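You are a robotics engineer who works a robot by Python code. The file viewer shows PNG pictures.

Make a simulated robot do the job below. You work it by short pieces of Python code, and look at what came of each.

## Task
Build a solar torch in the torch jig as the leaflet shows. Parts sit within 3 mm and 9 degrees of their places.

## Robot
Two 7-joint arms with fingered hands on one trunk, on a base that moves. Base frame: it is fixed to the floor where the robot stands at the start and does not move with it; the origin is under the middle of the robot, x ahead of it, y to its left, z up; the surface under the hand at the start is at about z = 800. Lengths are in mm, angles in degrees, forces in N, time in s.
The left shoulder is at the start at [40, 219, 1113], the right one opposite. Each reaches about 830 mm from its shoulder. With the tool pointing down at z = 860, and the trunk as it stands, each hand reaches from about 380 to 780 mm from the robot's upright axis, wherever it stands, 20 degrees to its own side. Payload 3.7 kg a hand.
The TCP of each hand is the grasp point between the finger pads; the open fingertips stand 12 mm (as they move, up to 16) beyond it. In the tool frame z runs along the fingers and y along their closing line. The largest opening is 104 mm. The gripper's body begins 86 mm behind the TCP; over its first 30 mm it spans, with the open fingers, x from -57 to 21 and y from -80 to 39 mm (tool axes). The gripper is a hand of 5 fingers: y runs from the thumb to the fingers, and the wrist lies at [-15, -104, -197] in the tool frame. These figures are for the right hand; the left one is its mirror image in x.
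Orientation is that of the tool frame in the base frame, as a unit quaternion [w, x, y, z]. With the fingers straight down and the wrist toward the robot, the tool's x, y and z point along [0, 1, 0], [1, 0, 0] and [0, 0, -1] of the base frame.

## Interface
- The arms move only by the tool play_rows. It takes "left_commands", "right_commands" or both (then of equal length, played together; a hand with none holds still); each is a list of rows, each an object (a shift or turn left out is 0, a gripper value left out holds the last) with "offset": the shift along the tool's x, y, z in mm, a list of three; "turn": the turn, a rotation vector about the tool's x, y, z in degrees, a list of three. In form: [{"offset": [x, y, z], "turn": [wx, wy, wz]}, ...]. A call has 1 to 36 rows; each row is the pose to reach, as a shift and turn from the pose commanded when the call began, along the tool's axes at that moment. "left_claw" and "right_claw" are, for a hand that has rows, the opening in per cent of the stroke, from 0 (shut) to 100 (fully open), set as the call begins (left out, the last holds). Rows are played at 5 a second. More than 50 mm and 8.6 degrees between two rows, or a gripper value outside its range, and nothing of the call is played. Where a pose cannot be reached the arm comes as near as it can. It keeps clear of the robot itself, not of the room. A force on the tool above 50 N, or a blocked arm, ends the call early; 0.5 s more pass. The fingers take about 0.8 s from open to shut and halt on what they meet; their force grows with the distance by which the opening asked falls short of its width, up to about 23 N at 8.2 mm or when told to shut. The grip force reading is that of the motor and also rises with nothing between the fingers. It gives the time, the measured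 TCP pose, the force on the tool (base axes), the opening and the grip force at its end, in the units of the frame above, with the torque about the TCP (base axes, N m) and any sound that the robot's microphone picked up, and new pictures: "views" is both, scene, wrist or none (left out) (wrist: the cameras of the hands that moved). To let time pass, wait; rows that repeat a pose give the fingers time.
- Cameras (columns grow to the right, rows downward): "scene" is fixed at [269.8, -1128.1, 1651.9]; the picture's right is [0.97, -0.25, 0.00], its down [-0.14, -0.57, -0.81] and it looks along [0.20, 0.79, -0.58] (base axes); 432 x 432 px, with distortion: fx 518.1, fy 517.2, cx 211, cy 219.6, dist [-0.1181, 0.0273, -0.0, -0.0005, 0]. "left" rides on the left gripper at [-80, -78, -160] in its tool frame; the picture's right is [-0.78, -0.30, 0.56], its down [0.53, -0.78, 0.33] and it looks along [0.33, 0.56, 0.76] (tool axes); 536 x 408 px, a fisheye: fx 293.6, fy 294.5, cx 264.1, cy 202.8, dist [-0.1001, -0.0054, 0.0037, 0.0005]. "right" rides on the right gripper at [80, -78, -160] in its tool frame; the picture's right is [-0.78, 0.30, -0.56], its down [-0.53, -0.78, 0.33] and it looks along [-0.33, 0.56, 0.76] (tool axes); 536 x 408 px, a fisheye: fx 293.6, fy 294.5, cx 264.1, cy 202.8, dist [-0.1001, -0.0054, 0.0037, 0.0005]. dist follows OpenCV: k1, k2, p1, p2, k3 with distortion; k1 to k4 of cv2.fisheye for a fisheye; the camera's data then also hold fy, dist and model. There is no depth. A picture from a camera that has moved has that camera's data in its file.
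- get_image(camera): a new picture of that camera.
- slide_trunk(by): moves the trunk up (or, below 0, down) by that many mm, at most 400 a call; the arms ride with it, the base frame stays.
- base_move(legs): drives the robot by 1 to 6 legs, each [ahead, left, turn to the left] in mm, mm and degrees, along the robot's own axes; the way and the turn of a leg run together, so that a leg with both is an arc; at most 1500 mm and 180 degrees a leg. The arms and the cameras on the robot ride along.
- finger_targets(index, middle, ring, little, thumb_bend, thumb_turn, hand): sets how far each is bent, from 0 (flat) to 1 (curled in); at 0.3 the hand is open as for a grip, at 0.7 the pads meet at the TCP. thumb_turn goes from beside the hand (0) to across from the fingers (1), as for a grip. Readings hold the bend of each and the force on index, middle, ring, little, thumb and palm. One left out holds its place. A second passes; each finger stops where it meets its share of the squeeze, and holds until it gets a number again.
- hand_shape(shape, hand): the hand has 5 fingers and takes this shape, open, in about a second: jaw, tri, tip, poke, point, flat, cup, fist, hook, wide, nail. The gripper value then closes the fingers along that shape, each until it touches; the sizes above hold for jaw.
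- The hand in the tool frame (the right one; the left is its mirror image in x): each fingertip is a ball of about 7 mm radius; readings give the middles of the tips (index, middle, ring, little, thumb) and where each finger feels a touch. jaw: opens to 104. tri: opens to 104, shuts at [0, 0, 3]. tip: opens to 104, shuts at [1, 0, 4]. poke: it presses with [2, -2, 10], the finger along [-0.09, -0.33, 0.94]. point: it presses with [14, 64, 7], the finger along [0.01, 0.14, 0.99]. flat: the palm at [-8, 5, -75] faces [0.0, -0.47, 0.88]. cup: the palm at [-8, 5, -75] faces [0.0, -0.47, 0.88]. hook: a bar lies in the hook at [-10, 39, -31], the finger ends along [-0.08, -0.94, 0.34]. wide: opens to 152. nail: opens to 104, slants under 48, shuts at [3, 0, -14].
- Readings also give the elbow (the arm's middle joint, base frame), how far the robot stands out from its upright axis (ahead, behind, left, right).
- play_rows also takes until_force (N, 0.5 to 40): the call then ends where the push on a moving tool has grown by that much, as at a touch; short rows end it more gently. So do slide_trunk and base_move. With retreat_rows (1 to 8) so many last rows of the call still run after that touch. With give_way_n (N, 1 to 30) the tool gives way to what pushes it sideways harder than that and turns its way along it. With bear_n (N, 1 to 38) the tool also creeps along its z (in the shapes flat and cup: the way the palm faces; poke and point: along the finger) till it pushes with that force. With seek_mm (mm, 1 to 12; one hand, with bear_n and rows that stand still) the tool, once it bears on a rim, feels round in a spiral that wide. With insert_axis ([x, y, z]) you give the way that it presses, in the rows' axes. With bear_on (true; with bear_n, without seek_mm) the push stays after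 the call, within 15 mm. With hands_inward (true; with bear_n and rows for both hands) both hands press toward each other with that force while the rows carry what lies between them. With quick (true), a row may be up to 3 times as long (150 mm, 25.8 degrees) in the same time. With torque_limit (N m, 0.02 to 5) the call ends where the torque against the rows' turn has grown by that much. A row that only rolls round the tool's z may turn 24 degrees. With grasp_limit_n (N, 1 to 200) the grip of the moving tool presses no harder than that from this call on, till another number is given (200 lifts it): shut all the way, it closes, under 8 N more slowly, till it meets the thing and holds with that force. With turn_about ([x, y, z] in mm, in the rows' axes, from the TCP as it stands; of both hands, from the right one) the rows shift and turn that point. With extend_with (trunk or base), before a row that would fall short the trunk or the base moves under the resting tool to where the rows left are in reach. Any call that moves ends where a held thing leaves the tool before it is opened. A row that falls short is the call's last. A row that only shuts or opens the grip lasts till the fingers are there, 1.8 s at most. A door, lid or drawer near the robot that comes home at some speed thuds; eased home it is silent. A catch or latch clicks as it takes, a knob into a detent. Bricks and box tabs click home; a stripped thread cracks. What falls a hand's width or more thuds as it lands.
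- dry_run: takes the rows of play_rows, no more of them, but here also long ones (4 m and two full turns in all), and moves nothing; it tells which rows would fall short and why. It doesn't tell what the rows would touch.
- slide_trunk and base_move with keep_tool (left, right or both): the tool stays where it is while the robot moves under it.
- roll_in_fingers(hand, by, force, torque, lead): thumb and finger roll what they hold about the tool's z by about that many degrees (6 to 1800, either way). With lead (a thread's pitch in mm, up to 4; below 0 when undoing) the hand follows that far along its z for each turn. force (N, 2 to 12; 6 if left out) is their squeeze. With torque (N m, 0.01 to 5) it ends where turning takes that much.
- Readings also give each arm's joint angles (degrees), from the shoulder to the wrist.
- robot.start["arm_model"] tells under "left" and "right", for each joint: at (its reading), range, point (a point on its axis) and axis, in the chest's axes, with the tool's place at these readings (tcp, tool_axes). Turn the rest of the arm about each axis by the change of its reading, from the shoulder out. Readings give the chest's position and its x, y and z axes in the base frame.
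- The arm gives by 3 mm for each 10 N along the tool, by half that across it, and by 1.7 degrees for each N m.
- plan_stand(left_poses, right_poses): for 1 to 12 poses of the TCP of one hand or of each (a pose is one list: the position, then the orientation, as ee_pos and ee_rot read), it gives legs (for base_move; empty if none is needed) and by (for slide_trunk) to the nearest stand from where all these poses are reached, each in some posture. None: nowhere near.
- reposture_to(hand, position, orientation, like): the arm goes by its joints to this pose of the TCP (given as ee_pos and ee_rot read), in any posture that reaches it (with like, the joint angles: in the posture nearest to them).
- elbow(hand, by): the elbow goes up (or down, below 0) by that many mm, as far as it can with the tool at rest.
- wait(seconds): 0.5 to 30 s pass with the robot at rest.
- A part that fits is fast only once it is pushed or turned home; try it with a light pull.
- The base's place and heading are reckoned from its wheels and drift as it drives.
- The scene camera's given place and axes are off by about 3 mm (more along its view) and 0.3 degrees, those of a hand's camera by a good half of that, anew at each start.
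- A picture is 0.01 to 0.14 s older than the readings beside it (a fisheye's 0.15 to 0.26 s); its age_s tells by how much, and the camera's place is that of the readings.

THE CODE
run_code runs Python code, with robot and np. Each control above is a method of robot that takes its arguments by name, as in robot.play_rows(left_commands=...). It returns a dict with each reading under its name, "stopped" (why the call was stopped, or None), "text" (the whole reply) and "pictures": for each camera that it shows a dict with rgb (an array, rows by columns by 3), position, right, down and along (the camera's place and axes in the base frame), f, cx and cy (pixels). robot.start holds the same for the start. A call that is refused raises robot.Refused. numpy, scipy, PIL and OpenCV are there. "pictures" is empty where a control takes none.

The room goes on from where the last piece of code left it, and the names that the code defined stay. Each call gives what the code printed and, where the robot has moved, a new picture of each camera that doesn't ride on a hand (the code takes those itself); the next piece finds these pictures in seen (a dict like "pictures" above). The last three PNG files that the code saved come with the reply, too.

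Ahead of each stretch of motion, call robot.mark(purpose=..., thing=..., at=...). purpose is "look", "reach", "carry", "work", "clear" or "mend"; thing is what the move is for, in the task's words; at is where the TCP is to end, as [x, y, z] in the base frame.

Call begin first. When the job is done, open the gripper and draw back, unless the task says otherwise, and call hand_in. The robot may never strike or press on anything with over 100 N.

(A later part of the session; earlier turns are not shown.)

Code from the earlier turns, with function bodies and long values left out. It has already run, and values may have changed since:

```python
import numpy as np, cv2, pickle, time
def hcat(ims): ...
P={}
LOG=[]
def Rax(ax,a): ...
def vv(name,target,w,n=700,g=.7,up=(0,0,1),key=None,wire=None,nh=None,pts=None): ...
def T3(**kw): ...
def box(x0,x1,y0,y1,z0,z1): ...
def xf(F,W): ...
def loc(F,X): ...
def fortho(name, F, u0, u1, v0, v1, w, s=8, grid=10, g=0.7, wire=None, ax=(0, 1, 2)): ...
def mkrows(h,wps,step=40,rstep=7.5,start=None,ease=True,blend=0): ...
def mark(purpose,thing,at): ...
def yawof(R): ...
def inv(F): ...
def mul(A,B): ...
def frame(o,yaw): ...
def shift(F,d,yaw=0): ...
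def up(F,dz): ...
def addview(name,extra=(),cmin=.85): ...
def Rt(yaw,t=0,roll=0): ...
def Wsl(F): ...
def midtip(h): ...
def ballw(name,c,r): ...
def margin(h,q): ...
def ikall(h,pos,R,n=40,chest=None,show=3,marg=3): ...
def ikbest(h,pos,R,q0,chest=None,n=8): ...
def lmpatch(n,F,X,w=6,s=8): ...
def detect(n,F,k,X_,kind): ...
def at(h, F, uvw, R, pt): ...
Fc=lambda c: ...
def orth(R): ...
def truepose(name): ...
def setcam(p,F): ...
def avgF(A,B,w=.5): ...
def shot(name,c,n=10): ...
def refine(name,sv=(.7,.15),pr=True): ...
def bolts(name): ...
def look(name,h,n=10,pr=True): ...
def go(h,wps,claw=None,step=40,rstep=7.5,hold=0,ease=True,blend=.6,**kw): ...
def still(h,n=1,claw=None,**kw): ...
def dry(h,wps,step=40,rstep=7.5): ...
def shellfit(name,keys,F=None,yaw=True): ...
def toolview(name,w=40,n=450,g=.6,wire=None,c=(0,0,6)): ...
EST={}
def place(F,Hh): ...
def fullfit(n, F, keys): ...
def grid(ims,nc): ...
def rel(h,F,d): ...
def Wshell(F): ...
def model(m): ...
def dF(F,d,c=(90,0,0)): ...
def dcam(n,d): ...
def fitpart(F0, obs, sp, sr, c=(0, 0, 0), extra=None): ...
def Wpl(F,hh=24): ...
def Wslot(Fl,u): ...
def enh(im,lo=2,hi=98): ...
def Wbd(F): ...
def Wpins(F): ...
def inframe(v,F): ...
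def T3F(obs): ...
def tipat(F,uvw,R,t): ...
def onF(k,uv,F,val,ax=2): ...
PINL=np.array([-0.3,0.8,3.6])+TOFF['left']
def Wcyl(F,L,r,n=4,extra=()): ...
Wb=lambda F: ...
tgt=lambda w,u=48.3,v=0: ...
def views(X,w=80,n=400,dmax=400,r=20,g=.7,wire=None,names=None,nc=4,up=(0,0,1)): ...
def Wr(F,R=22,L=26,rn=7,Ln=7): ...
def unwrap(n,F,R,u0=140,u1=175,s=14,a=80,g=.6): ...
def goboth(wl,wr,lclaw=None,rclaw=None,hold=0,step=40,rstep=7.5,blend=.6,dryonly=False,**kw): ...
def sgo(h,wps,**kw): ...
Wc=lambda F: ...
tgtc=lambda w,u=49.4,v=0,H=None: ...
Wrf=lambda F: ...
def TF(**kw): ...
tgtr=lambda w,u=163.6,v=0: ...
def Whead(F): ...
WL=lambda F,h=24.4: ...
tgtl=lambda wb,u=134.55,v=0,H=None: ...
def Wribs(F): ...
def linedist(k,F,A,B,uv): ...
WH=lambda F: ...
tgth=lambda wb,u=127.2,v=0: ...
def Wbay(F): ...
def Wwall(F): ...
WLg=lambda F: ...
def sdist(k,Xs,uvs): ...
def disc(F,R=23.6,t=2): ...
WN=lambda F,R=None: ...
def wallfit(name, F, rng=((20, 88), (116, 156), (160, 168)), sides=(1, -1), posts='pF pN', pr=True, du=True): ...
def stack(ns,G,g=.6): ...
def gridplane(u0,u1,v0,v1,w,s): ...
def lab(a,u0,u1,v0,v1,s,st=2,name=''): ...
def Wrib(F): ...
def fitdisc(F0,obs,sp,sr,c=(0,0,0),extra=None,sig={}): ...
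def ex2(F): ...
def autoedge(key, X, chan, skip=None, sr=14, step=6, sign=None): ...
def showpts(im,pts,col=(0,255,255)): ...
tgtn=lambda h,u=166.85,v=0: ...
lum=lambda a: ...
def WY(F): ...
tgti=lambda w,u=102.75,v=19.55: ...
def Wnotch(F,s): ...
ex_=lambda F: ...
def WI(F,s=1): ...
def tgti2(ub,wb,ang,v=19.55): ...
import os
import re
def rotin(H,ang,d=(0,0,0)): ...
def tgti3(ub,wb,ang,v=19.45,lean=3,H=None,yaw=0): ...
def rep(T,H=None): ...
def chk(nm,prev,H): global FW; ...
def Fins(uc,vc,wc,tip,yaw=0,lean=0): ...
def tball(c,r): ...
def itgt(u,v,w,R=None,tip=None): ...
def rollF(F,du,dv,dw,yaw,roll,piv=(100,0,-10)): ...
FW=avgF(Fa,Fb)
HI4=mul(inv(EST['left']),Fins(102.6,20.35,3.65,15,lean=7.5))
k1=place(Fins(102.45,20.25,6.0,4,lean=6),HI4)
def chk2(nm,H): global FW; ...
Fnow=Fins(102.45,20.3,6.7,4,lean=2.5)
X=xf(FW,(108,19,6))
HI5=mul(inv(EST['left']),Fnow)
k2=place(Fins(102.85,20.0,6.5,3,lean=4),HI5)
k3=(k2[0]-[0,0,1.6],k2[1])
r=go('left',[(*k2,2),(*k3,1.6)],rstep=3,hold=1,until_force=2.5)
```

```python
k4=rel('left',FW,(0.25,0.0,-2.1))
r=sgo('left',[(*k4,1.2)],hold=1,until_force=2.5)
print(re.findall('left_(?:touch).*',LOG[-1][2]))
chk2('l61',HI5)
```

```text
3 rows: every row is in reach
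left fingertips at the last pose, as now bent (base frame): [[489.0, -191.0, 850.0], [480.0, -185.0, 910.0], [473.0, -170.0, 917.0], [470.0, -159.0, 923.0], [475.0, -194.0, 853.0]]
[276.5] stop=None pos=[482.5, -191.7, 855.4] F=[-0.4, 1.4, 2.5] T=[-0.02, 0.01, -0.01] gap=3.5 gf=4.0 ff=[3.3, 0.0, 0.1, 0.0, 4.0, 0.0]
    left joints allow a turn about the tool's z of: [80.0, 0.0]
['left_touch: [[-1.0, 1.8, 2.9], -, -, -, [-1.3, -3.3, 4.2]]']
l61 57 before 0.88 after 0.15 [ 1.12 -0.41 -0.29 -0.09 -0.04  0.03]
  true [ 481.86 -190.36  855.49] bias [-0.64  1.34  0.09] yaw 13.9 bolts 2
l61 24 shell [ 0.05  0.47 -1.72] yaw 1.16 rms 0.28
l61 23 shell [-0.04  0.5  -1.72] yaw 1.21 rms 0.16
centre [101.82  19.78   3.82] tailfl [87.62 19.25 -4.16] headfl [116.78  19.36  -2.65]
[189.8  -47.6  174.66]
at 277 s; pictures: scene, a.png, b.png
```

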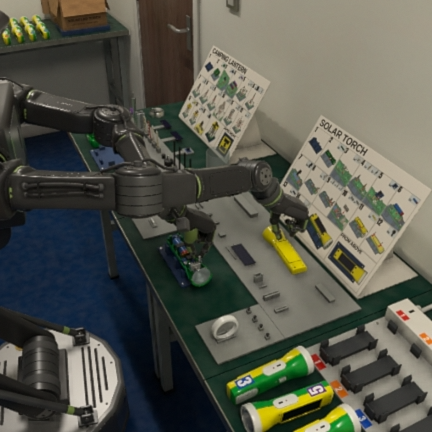

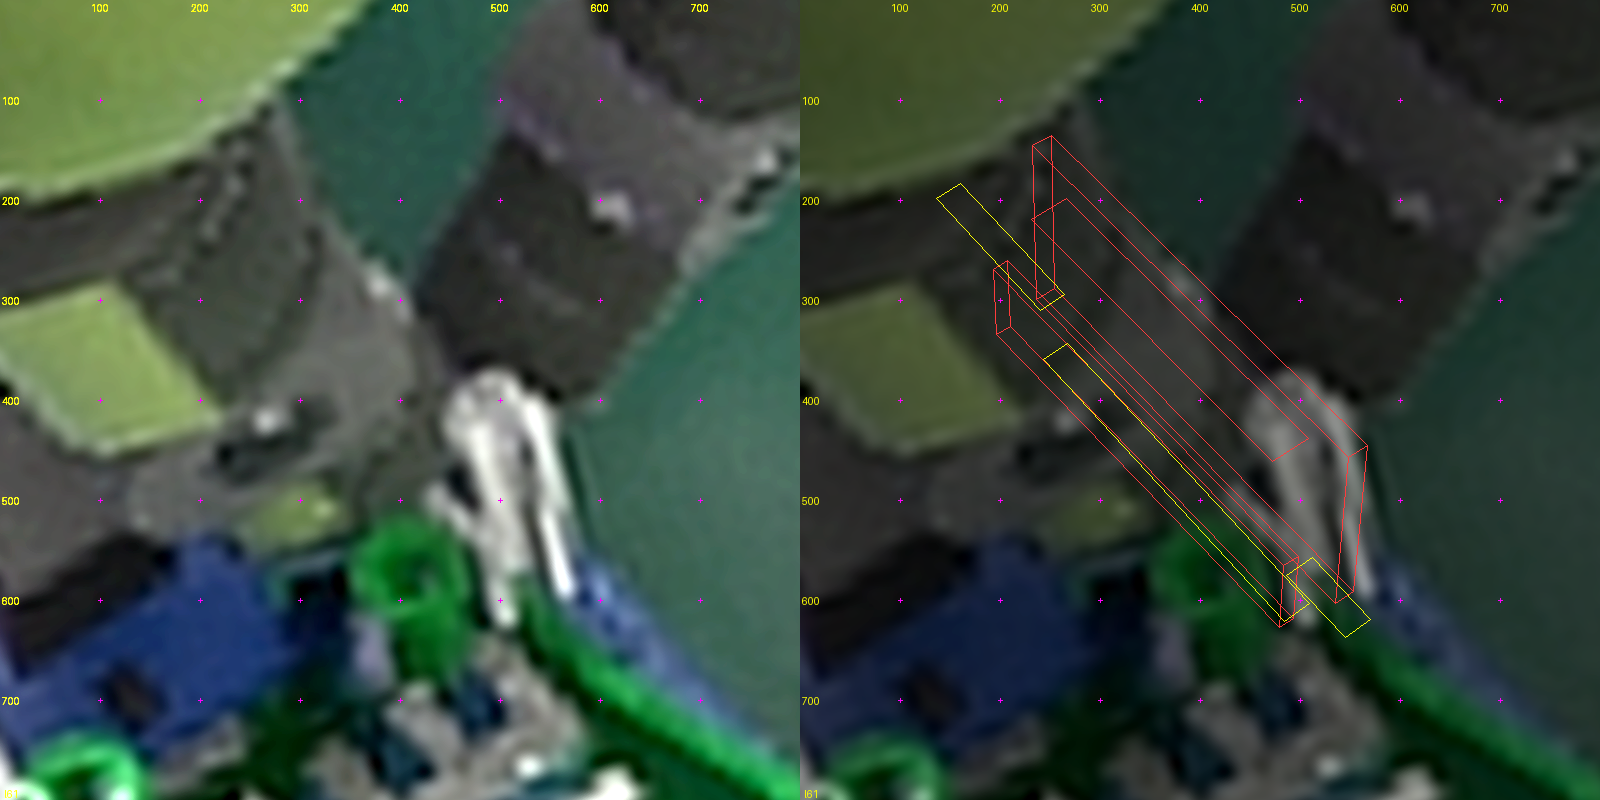

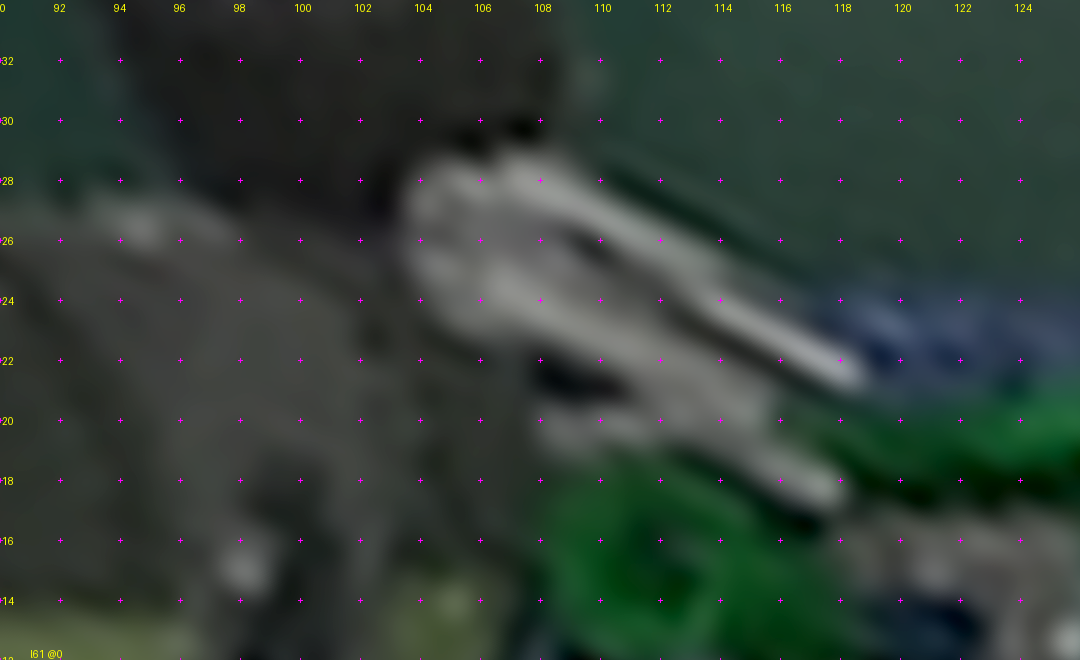

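```python
k5=rel('left',FW,(0.0,0.15,2.5))
r=sgo('left',[(*k5,1.5)],hold=1)
chk2('l62',HI5)
```

```text
3 rows: every row is in reach
left fingertips at the last pose, as now bent (base frame): [[489.0, -193.0, 854.0], [480.0, -185.0, 912.0], [473.0, -170.0, 920.0], [471.0, -159.0, 926.0], [475.0, -194.0, 855.0]]
[277.5] stop=None pos=[483.0, -191.4, 857.1] F=[-1.0, 0.0, -0.3] T=[-0.03, 0.01, -0.03] gap=3.5 gf=3.6 ff=[2.7, 0.1, 0.1, 0.1, 3.2, 0.0]
    left joints allow a turn about the tool's z of: [80.0, 0.0]
l62 56 before 0.44 after 0.15 [ 0.32 -0.72  0.64 -0.02 -0.03  0.09]
  true [ 481.73 -191.4   856.85] bias [-1.27  0.   -0.25] yaw 13.9 bolts 2
l62 25 shell [ 0.52 -0.27 -1.72] yaw 1.39 rms 0.21
l62 24 shell [ 0.45  0.32 -1.72] yaw 1.00 rms 0.17
centre [102.35  19.9    5.18] tailfl [88.15 19.37 -2.8 ] headfl [117.31  19.47  -1.29]
[190.25 -47.36 176.11]
at 278 s; pictures: scene, a.png, b.png
```

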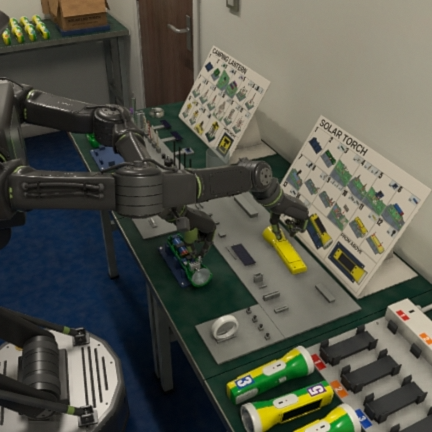

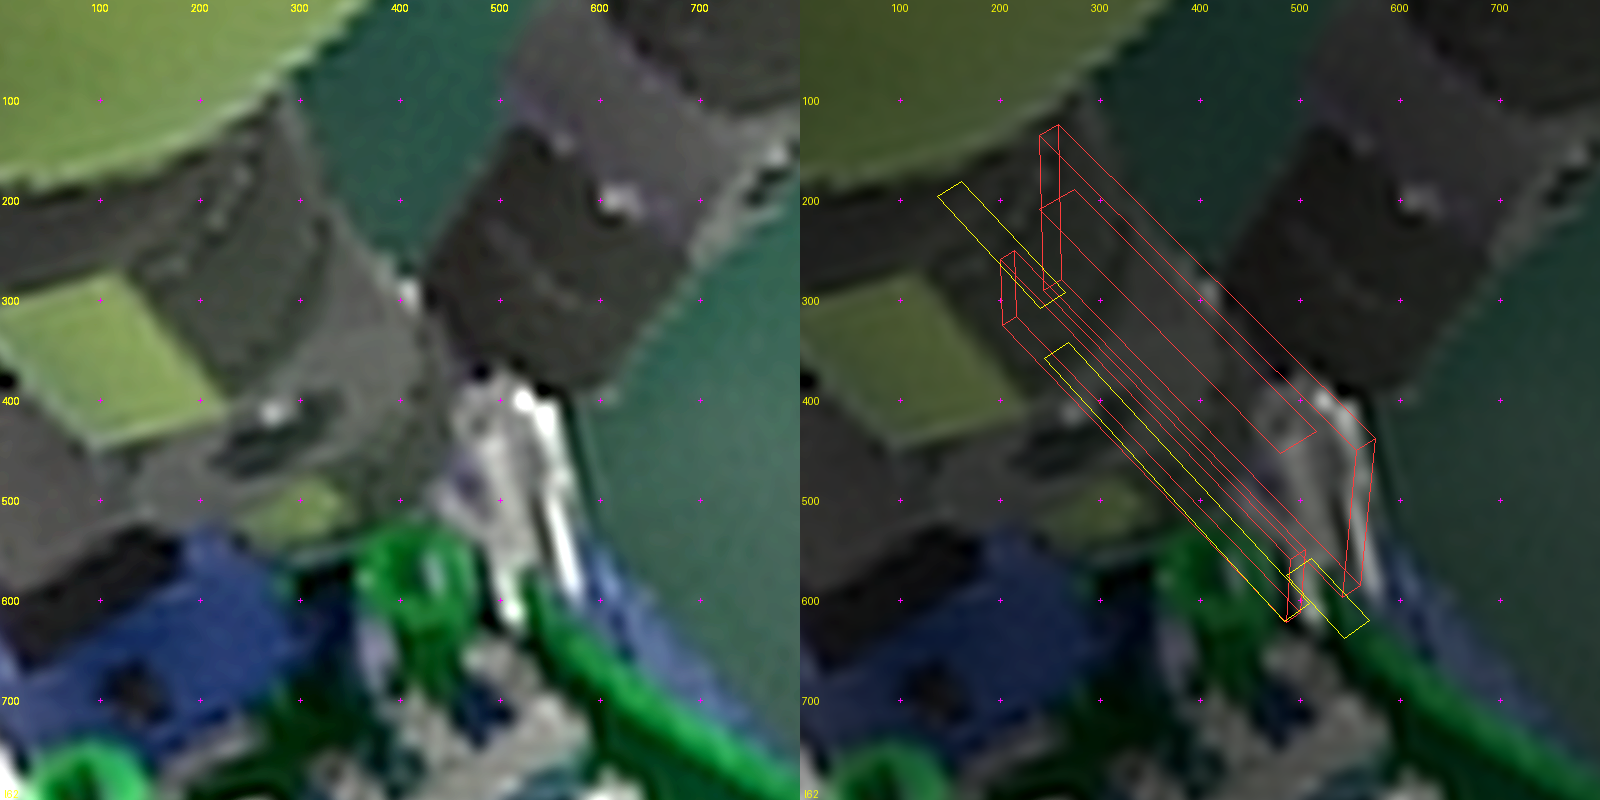

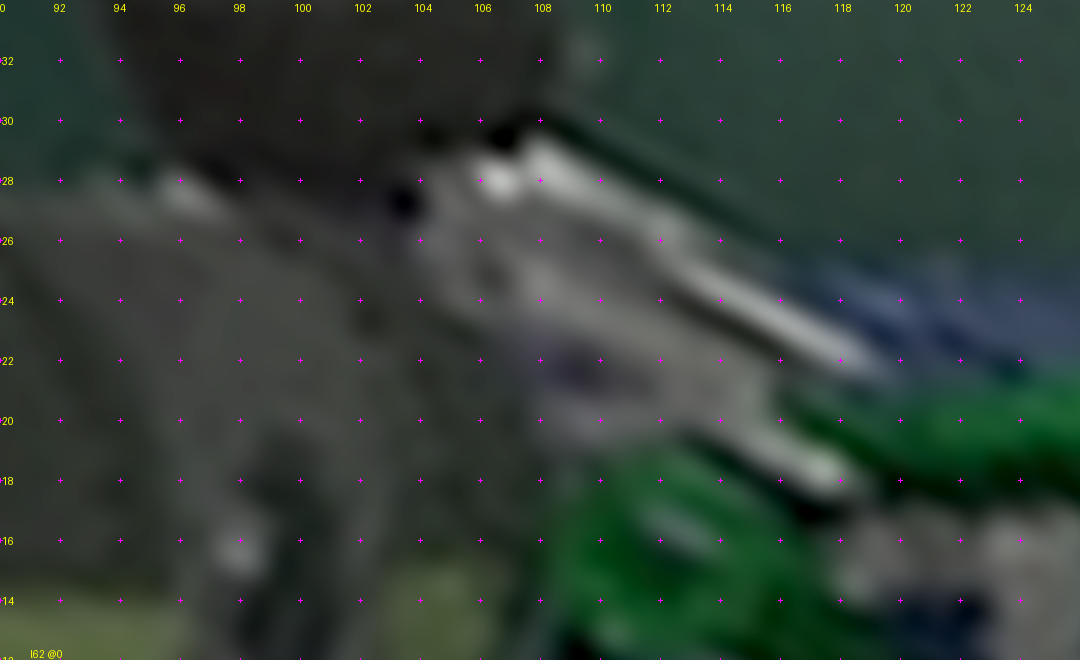

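```python
X=xf(FW,(108,19,6))
c=[Fins(103.2,20.0,4.0,17,lean=4),Fins(103.0,20.1,3.6,19,lean=5)]
hcat([enh(vv('l62',X,36,600,0.9),1,99.8)]+[vv('l62',X,36,600,0.9,wire=WI(f,1)+Wnotch(FW,1)) for f in c]).save('a.png')
HI6=mul(inv(EST['left']),c[0])
print(loc(c[0],xf(EST['left'],PINL)), loc(FW,xf(EST['left'],np.array((-1.2,-9.2,3)))))
for tip in (3,6,9):
    k=place(Fins(102.2,20.0,7.0,tip,lean=4),HI6)
    print(tip,yawof(k[1]),loc(FW,xf(k,np.array((-1.2,-9.2,3)))))
    r=dry('left',[(*k,2)],40,4); 
print(r['text'][:600])
print(re.findall('left_(?:joint|elbow).*',LOG[-1][2]))
```

```text
[3.86 1.84 4.96] [105.31  12.52  11.58]
3 14.302327221715709 [106.08  12.52  13.84]
5 rows: left hand would fall short: row 2, 3, 4, 5 (row 2: joint 2 at its end (1 is at the shoulder); short by 1.0 mm and 5.0 degrees; no clear posture reaches the last pose from here; it does with the base 0.0 mm ahead and -100.0 to the left; it does with the tool turned by [-15.0, -4.0, 0.0] degrees about the base axes; with extend_with the robot looks for a place from which the rows are in reach)
left fingertips at the last pose, as now bent (base frame): [[489.0, -193.0, 856.0], [483.0, -199.0, 915.0], [477.0, -187.0, 926.0], [475.0, -178.0, 935.0], [474.0, -195.0, 857.0]]
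6 14.227707253785471 [105.72  12.52  14.04]
5 rows: left hand would fall short: row 2, 3, 4, 5 (row 2: joint 2 at its end (1 is at the shoulder); short by 1.0 mm and 3.0 degrees; no clear posture reaches the last pose from here; it does with the base 0.0 mm ahead and -100.0 to the left; it does with the tool turned by [-8.0, -13.0, -2.0] degrees about the base axes; with extend_with the robot looks for a place from which the rows are in reach)
left fingertips at the last pose, as now bent (base frame): [[489.0, -193.0, 856.0], [482.0, -196.0, 916.0], [476.0, -183.0, 926.0], [474.0, -174.0, 934.0], [474.0, -195.0, 857.0]]
9 14.145594050022623 [105.34  12.52  14.21]
4 rows: left hand would fall short: row 2, 3, 4 (row 2: joint 2 at its end (1 is at the shoulder); short by 2.0 mm and 3.0 degrees; no clear posture reaches the last pose from here; it does with the base 0.0 mm ahead and -100.0 to the left; it does with the tool turned by [-8.0, -13.0, -1.0] degrees about the base axes; with extend_with the robot looks for a place from which the rows are in reach)
left fingertips at the last pose, as now bent (base frame): [[489.0, -193.0, 856.0], [482.0, -193.0, 916.0], [475.0, -179.0, 925.0], [473.0, -169.0, 933.0], [474.0, -194.0, 857.0]]
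left hand would fall short: row 2, 3, 4 (row 2: joint 2 at its end (1 is at the shoulder); short by 2.0 mm and 3.0 degrees; no clear posture reaches the last pose from here; it does with the base 0.0 mm ahead and -100.0 to the left; it does with the tool turned by [-8.0, -13.0, -1.0] degrees about the base axes; with extend_with the robot looks for a place from which the rows are in reach)
left fingertips at the last pose, as now bent (base frame): [[489.0, -193.0, 856.0], [482.0, -193.0, 916.0], [475.0, -179.0, 925.0], [473.0, -169.0, 933.0], [474.0, -194.0, 857.0]]
['left_joint angles: [81.0, -21.6, -94.6, 60.1, -131.3, 89.9, -82.3]', 'left_elbow: [324.6, 83.2, 1089.5]']
at 278 s; pictures: scene, a.png
```

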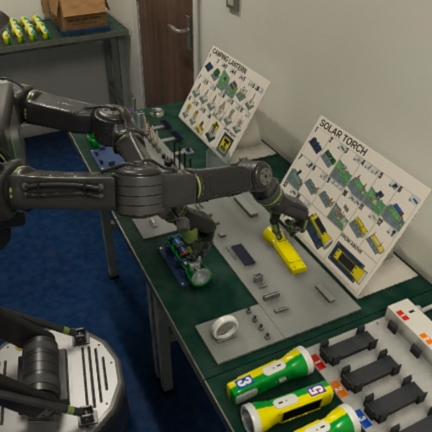

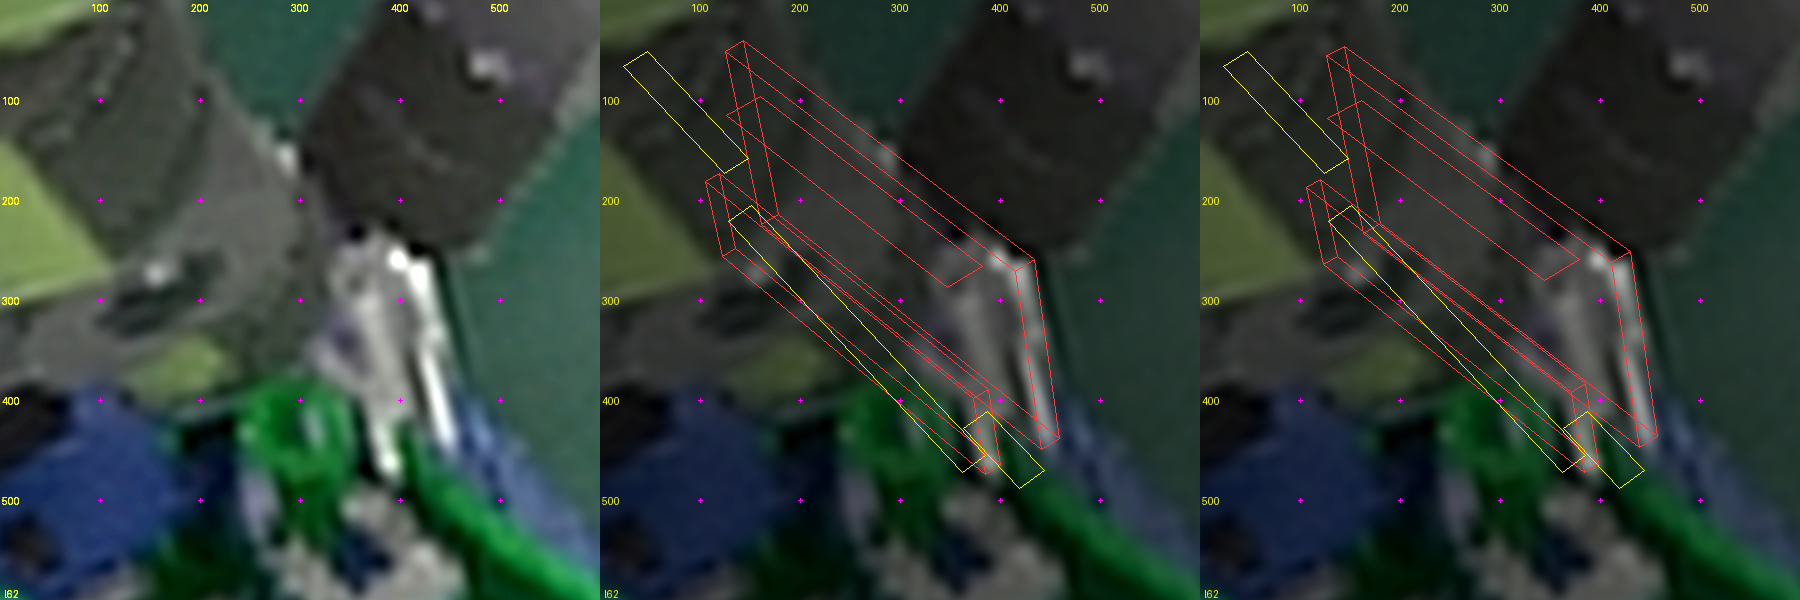

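```python
Fc=Fins(103.1,20.0,3.9,17.5,lean=4.5)
pl=loc(Fc,xf(EST['left'],PINL)); pl[1]=0
Fp=shift(Fc,pl); Hp=mul(inv(Fp),EST['left'])
m1=mul(mul(Fp,(np.zeros(3),Rax((0,1,0),-19))),Hp)
m1=(m1[0]+FW[1]@np.array((-0.3,0.1,-1.3)),m1[1])
print(loc(FW,xf(m1,np.array((-1.2,-9.2,3)))),yawof(m1[1]))
r=sgo('left',[(*m1,3)],rstep=5,hold=1,grasp_limit_n=1.5)
r=still('left',2,grasp_limit_n=5)
print(re.findall('left_(?:touch|fingertips).*',LOG[-1][2]))
chk2('l63',mul(inv(m1),Fins(102.8,20.1,3.4,16,lean=4.5)))
```

```text
[104.64  12.63  10.23] 14.439001776692788
6 rows: every row is in reach
left fingertips at the last pose, as now bent (base frame): [[489.0, -192.0, 852.0], [476.0, -166.0, 905.0], [469.0, -150.0, 907.0], [466.0, -138.0, 909.0], [474.0, -194.0, 853.0]]
[279.1] stop=None pos=[482.1, -190.2, 855.4] F=[-0.9, 0.2, 1.0] T=[0.01, 0.01, -0.03] gap=4.3 gf=1.8 ff=[1.4, 0.0, 0.1, 0.1, 1.6, 0.0]
    left joints allow a turn about the tool's z of: [150.0, -40.0]
[279.9] stop=None pos=[482.4, -190.1, 855.5] F=[-0.6, -0.4, 0.6] T=[-0.04, 0.03, -0.02] gap=2.5 gf=5.4 ff=[3.8, 0.1, 0.0, 0.1, 4.7, 0.0]
    left joints allow a turn about the tool's z of: [150.0, -40.0]
   tips [-1.7, 7.4, 4.6] [0.2, -8.0, 2.9] touch [[-1.1, 1.7, 3.3], None, None, None, [-0.1, -1.7, 3.3]] meanF [-0.47, -0.28, 1.43]
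['left_fingertips: [[-1.1, 7.5, 3.0], [8.3, -3.3, -51.1], [24.6, -6.8, -58.0], [36.5, -6.5, -64.3], [-0.3, -9.2, 3.0]]', 'left_touch: [[-0.6, 2.0, 3.0], -, -, -, [0.1, -2.2, 4.2]]']
Traceback (most recent call last):
  File "code247", line 11, in <module>
    chk2('l63',mul(inv(m1),Fins(102.8,20.1,3.4,16,lean=4.5)))
    ~~~~^^^^^^^^^^^^^^^^^^^^^^^^^^^^^^^^^^^^^^^^^^^^^^^^^^^^^
  File "code241", line 8, in chk2
    look(nm,'left')
    ~~~~^^^^^^^^^^^
TypeError: 'tuple' object is not callable
at 280 s; pictures: scene
```

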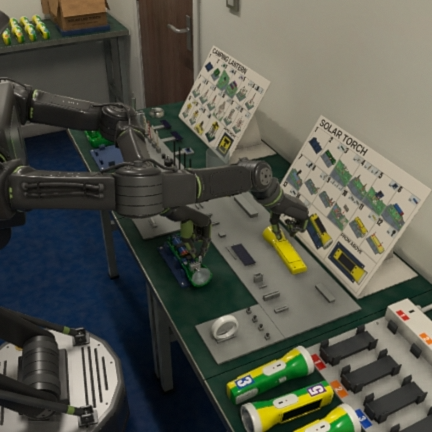

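```python
print(type(look))
import traceback
def names(f,seen=None):
    seen=set() if seen is None else seen
    for n in f.__code__.co_names:
        g=globals().get(n)
        if n in seen or g is None: continue
        seen.add(n)
        if isinstance(g,type(names)): names(g,seen)
    for cc in f.__code__.co_consts:
        if hasattr(cc,'co_names'):
            for n in cc.co_names:
                g=globals().get(n)
                if g is not None and n not in seen:
                    seen.add(n)
                    if isinstance(g,type(names)): names(g,seen)
    return seen
if callable(look):
    print([(n,type(globals()[n]).__name__) for n in names(look) if not callable(globals()[n])])
try: look('l63','left')
except Exception as e: print(traceback.format_exc())
```

```text
<class 'function'>
[('Fc', 'tuple'), ('cv2', 'module'), ('EST', 'dict'), ('T', 'tuple'), ('XOB', 'dict'), ('EY', 'ndarray'), ('np', 'module'), ('ex', 'ndarray'), ('FSH', 'dict'), ('BASE', 'dict'), ('x', 'ndarray'), ('MOUNT', 'dict'), ('SIG', 'dict'), ('HE', 'dict'), ('EX', 'ndarray'), ('BO', 'dict'), ('FJ0', 'tuple'), ('ST', 'dict'), ('P', 'dict'), ('pickle', 'module'), ('RAW', 'dict'), ('SD', 'dict'), ('tracks', 'list'), ('BIAS', 'dict'), ('ey', 'ndarray'), ('robot', 'Robot')]
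Traceback (most recent call last):
  File "code248", line 21, in <module>
    try: look('l63','left')
         ~~~~^^^^^^^^^^^^^^
  File "<string>", line 41, in look
  File "<string>", line 12, in shot
TypeError: 'tuple' object is not callable
at 280 s; pictures: none, as the robot has not moved
```

```python
import glob
print([f for f in os.listdir('.') if not f.endswith(('.pkl','.png'))])
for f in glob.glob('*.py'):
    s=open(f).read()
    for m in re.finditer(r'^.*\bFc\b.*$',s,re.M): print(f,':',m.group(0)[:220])
```

```text
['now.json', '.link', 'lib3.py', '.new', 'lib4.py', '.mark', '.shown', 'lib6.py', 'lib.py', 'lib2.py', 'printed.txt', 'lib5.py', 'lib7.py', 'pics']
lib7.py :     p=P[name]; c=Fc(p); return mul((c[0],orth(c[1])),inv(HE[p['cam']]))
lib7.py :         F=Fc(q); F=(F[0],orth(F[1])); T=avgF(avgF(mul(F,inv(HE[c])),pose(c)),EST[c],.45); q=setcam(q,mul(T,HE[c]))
at 280 s; pictures: none, as the robot has not moved
```

```python
def Fc(p): return (np.array(p['position'],float),np.array([p['right'],p['down'],p['along']],float).T)
FUNCS={k:v for k,v in globals().items() if isinstance(v,type(Fc))}
def fix():
    for k,v in FUNCS.items():
        if not callable(globals().get(k)): globals()[k]=v; print('restored',k)
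print(sorted(FUNCS))
print(truepose('l62')[0])
chk2('l63',mul(inv(m1),Fins(102.8,20.1,3.4,16,lean=4.5)))
```

```text
['Fc', 'Fins', 'R2q', 'Rax', 'Rdown', 'Rt', 'Rz', 'T3', 'T3F', 'TF', 'WH', 'WI', 'WL', 'WLg', 'WN', 'WY', 'Wb', 'Wbay', 'Wbd', 'Wc', 'Wcyl', 'Whead', 'Wnotch', 'Wpins', 'Wpl', 'Wr', 'Wrf', 'Wrib', 'Wribs', 'Wshell', 'Wsl', 'Wslot', 'Wwall', 'addview', 'adjust', 'at', 'autoedge', 'avgF', 'ba', 'ballw', 'bolts', 'box', 'brief', 'camR', 'camat', 'chk', 'chk2', 'circ', 'crop', 'dF', 'dcam', 'deconv', 'detect', 'disc', 'dry', 'edt', 'enh', 'ex2', 'ex_', 'fitdisc', 'fitpart', 'fk', 'fn', 'fortho', 'frame', 'fullfit', 'g', 'gam', 'go', 'go2', 'goboth', 'gray', 'grid', 'gridplane', 'h', 'hcat', 'ik', 'ikall', 'ikbest', 'inframe', 'inv', 'itgt', 'lab', 'leaf', 'least_squares', 'linedist', 'lmpatch', 'loc', 'look', 'lum', 'map_coordinates', 'margin', 'mark', 'match', 'midtip', 'minimize', 'mkrows', 'model', 'mul', 'names', 'o2w', 'okview', 'onF', 'onplane', 'onz', 'orth', 'ortho', 'patch', 'place', 'planleaf', 'planleaf2', 'pose', 'proj', 'q2R', 'ray', 'refine', 'rel', 'remap', 'rep', 'res', 'rollF', 'rotin', 'sdist', 'setcam', 'sgo', 'sharp', 'shellfit', 'shift', 'shot', 'showpts', 'snap', 'stack', 'still', 'tball', 'tgt', 'tgtc', 'tgth', 'tgti', 'tgti2', 'tgti3', 'tgtl', 'tgtn', 'tgtr', 'ticks', 'tipat', 'toolview', 'tri', 'truepose', 'unwrap', 'up', 'upd', 'vcam', 'vcat', 'views', 'vis', 'vv', 'wallfit', 'xf', 'yawof', 'yawrange']
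[ 481.73 -191.4   856.85]
l63 54 before 0.45 after 0.13 [ 0.38 -0.05  0.42  0.03  0.07  0.01]
  true [ 481.68 -189.6   854.51] bias [-0.72  0.5  -0.99] yaw 14.4 bolts 2
l63 26 shell [ 0.72 -0.22 -1.72] yaw 1.45 rms 0.14
l63 23 shell [ 0.66  0.1  -1.72] yaw 1.23 rms 0.10
centre [102.51  20.34   3.15] tailfl [90.43 19.8  -7.78] headfl [118.53  19.71   0.18]
[133.04 -44.09 193.85]
at 280 s; pictures: a.png, b.png
```

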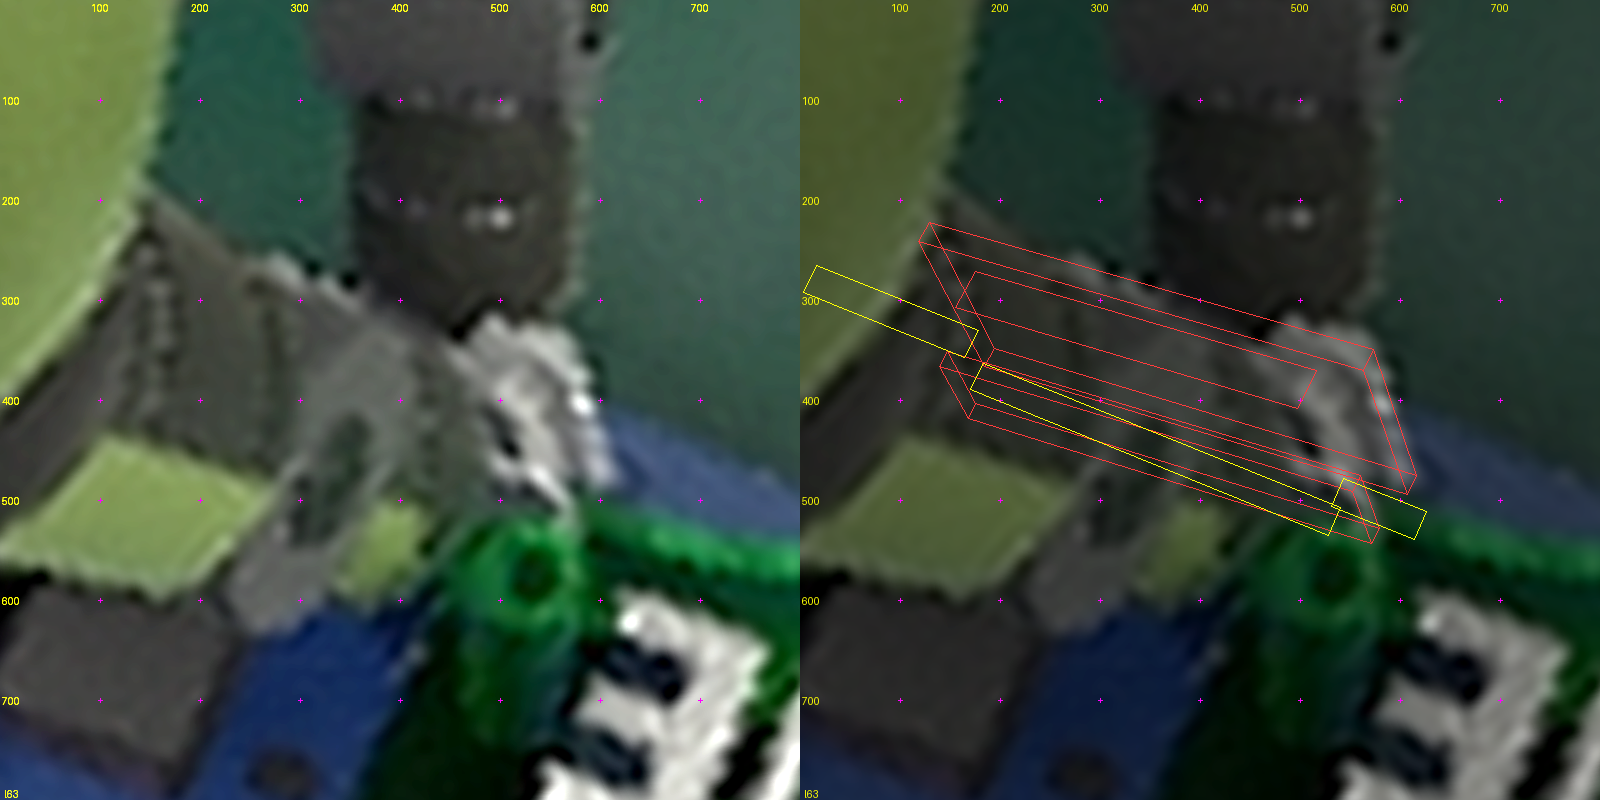

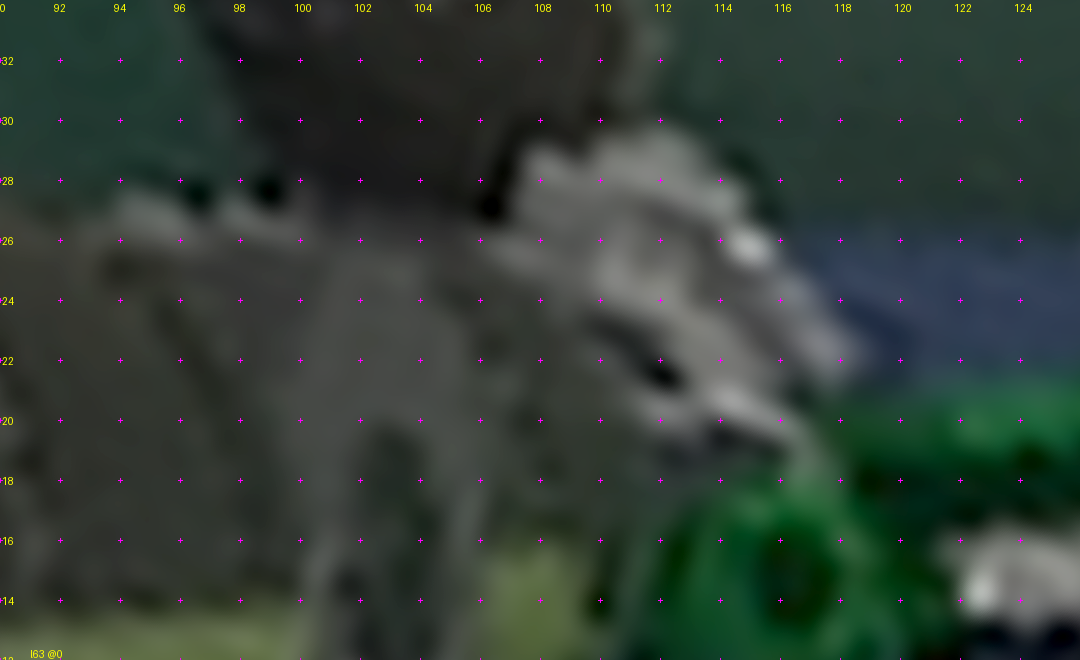

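```python
HI7=mul(inv(EST['left']),Fins(102.45,20.45,3.3,15.5,lean=5))
print(loc(Fins(102.45,20.45,3.3,15.5,lean=5),xf(EST['left'],PINL)))
kmid=place(Fins(102.2,20.25,5.2,9.5,lean=4.5),HI7)
k6=place(Fins(101.95,20.05,6.5,3.5,lean=4),HI7)
print(loc(FW,xf(k6,np.array((-1.2,-9.2,3)))), yawof(k6[1]))
r=sgo('left',[(*kmid,2),(*k6,2)],rstep=3.5,hold=1)
chk2('l64',HI7)
```

```text
[3.68 1.71 4.2 ]
[105.21  12.36  12.52] 15.09358460037851
5 rows: every row is in reach
left fingertips at the last pose, as now bent (base frame): [[489.0, -192.0, 854.0], [477.0, -178.0, 913.0], [470.0, -163.0, 919.0], [467.0, -152.0, 922.0], [474.0, -194.0, 856.0]]
[281.2] stop=None pos=[481.8, -191.6, 858.6] F=[-0.4, -1.0, 0.1] T=[-0.02, 0.03, 0.02] gap=2.5 gf=4.6 ff=[3.9, 0.0, 0.1, 0.0, 4.0, 0.0]
    left joints allow a turn about the tool's z of: [80.0, -10.0]
l64 58 before 0.63 after 0.15 [ 0.25 -0.33  0.37 -0.04 -0.35 -0.  ]
  true [ 481.32 -191.26  857.41] bias [-0.48  0.34 -1.19] yaw 15.1 bolts 2
l64 26 shell [ 0.9   0.08 -1.72] yaw 1.29 rms 0.17
l64 23 shell [ 0.84  0.09 -1.72] yaw 1.35 rms 0.16
centre [102.04  19.77   6.23] tailfl [87.95 19.26 -1.94] headfl [117.08  19.25  -0.02]
[170.83 -47.65 185.49]
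at 281 s; pictures: scene, a.png, b.png
```

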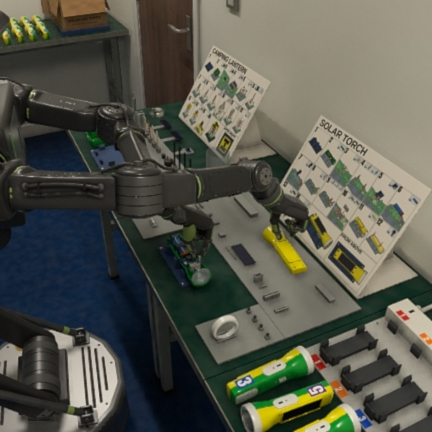

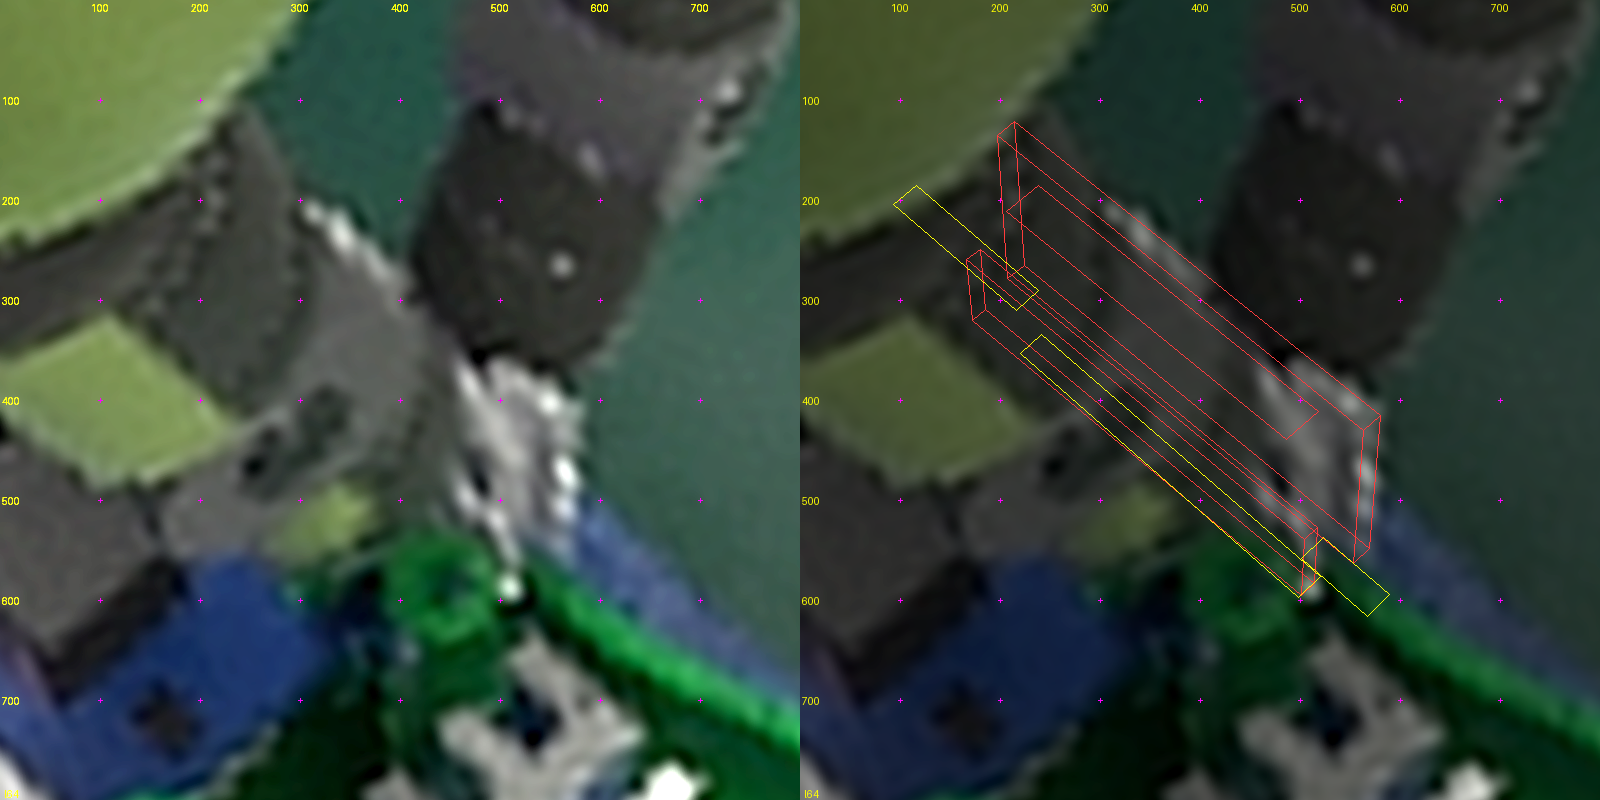

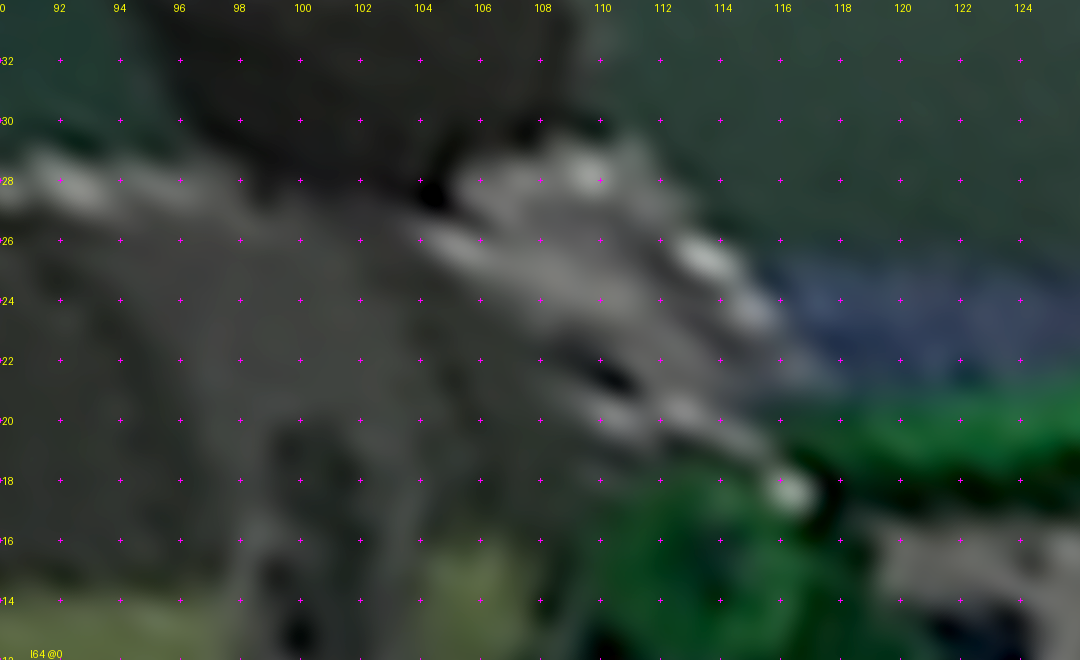

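```python
k7=rel('left',FW,(0.0,0.1,-1.7))
r=sgo('left',[(*k7,1.7)],hold=1)
chk2('l65',HI7)
```

```text
3 rows: every row is in reach
left fingertips at the last pose, as now bent (base frame): [[490.0, -192.0, 853.0], [477.0, -178.0, 911.0], [470.0, -163.0, 917.0], [467.0, -150.0, 922.0], [475.0, -194.0, 854.0]]
[282.1] stop=None pos=[482.8, -192.3, 857.2] F=[-0.6, -0.6, -0.1] T=[-0.02, 0.04, -0.02] gap=2.5 gf=5.1 ff=[3.8, 0.1, 0.0, 0.0, 4.2, 0.0]
    left joints allow a turn about the tool's z of: [80.0, -10.0]
l65 57 before 0.50 after 0.16 [ 1.27  0.08  0.01 -0.07  0.06  0.11]
  true [ 481.75 -190.29  856.65] bias [-1.05  2.01 -0.55] yaw 15.0 bolts 2
l65 28 shell [ 0.21 -0.29 -1.72] yaw 1.57 rms 0.19
l65 24 shell [ 0.17  0.06 -1.72] yaw 1.34 rms 0.18
centre [101.87  20.5    5.48] tailfl [87.73 20.04 -2.62] headfl [116.87  19.93  -0.86]
[171.39 -47.23 184.33]
at 282 s; pictures: scene, a.png, b.png
```

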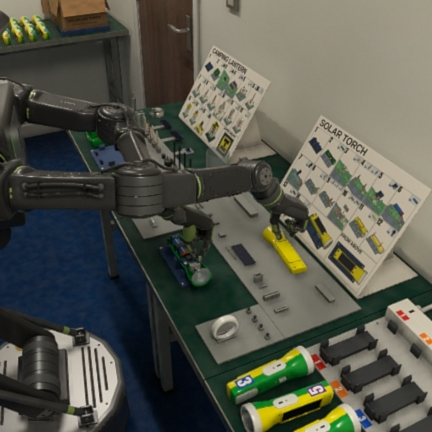

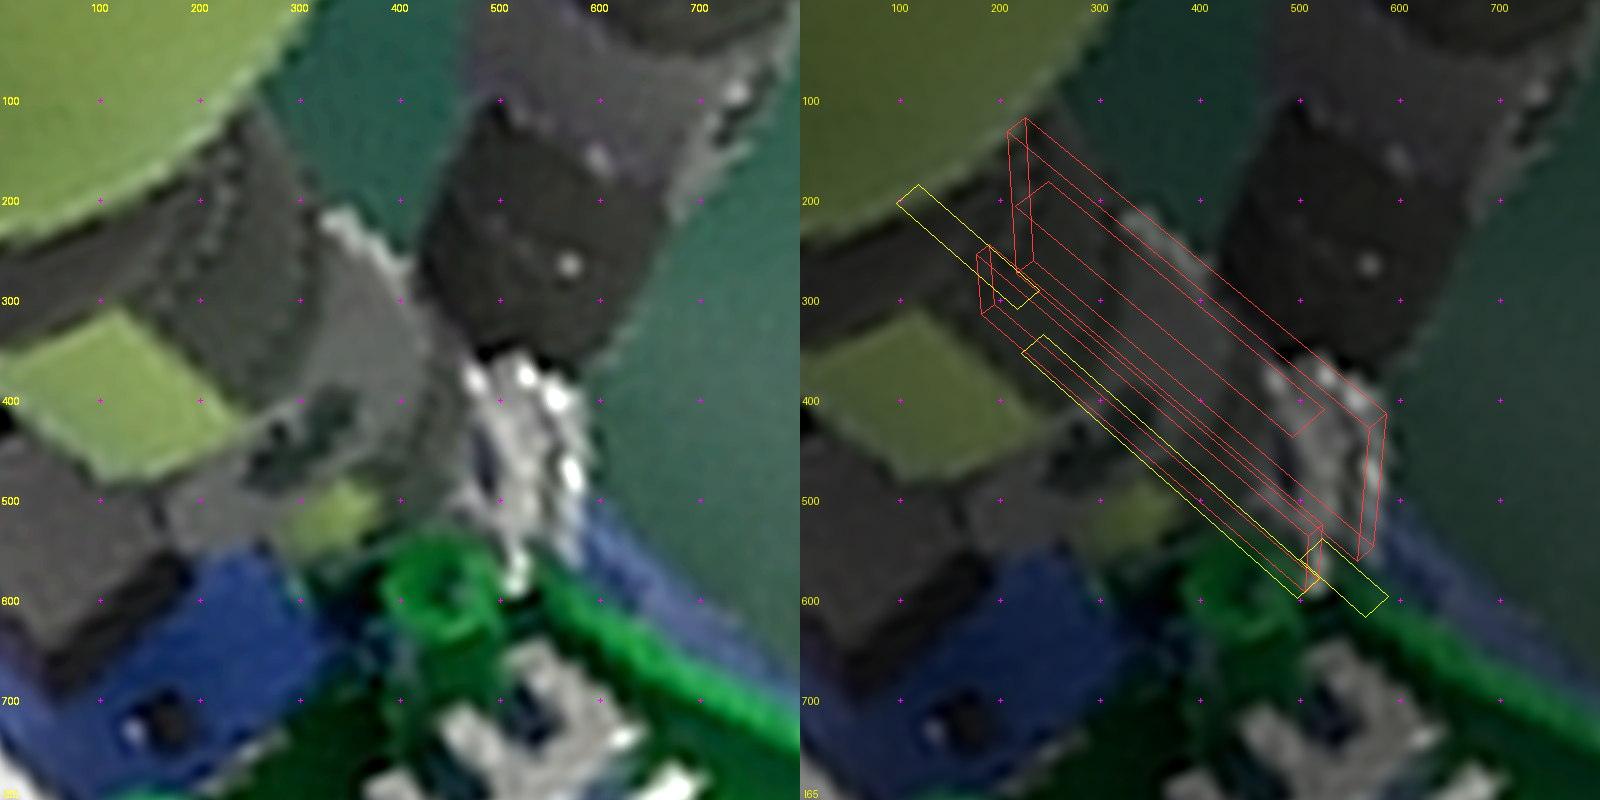

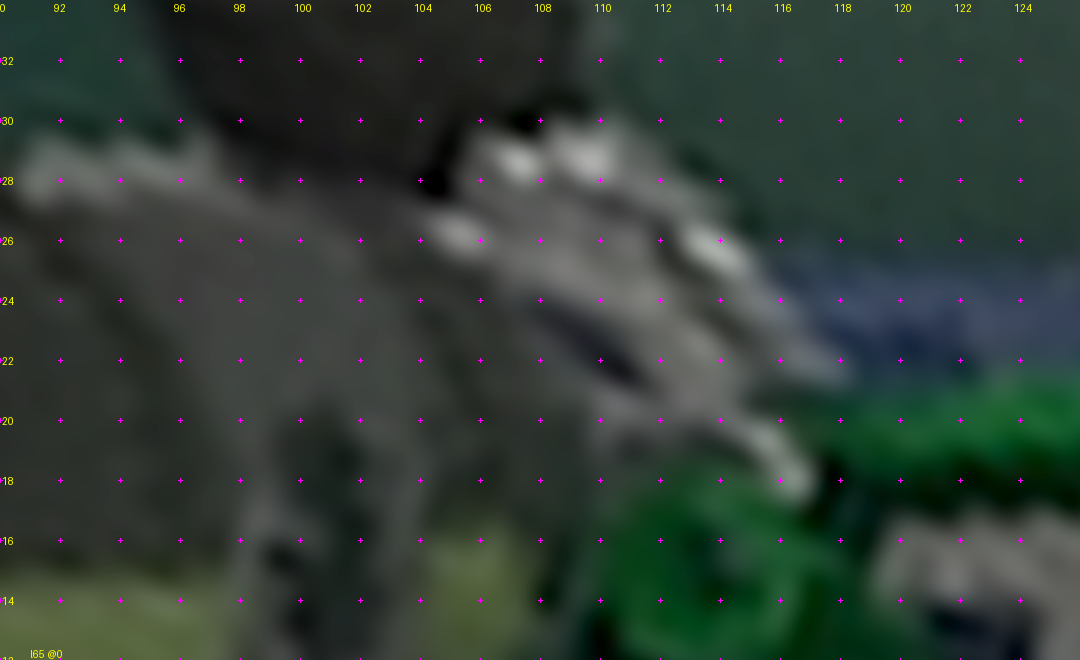

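```python
k8=rel('left',FW,(0.1,-0.5,-1.3))
r=sgo('left',[(*k8,1.5)],hold=1)
chk2('l66',HI7)
```

```text
1 rows: every row is in reach
left fingertips at the last pose, as now bent (base frame): [[489.0, -193.0, 851.0], [477.0, -178.0, 910.0], [470.0, -163.0, 916.0], [467.0, -151.0, 920.0], [474.0, -194.0, 853.0]]
[282.8] stop=None pos=[482.0, -191.4, 855.5] F=[-0.4, -0.8, -0.1] T=[-0.01, -0.04, 0.04] gap=2.5 gf=5.2 ff=[3.8, 0.1, 0.0, 0.0, 4.1, 0.1]
    left joints allow a turn about the tool's z of: [80.0, -10.0]
l66 59 before 0.85 after 0.17 [ 1.32 -0.53  0.03 -0.09  0.04  0.  ]
  true [ 481.14 -190.09  855.19] bias [-0.86  1.31 -0.31] yaw 15.0 bolts 2
l66 23 shell [-0.4  -0.19 -1.72] yaw 1.50 rms 0.21
l66 23 shell [-0.39  0.05 -1.72] yaw 1.37 rms 0.17
centre [102.11  19.89   4.02] tailfl [87.96 19.43 -4.05] headfl [117.11  19.35  -2.35]
[172.01 -47.86 182.72]
at 283 s; pictures: scene, a.png, b.png
```

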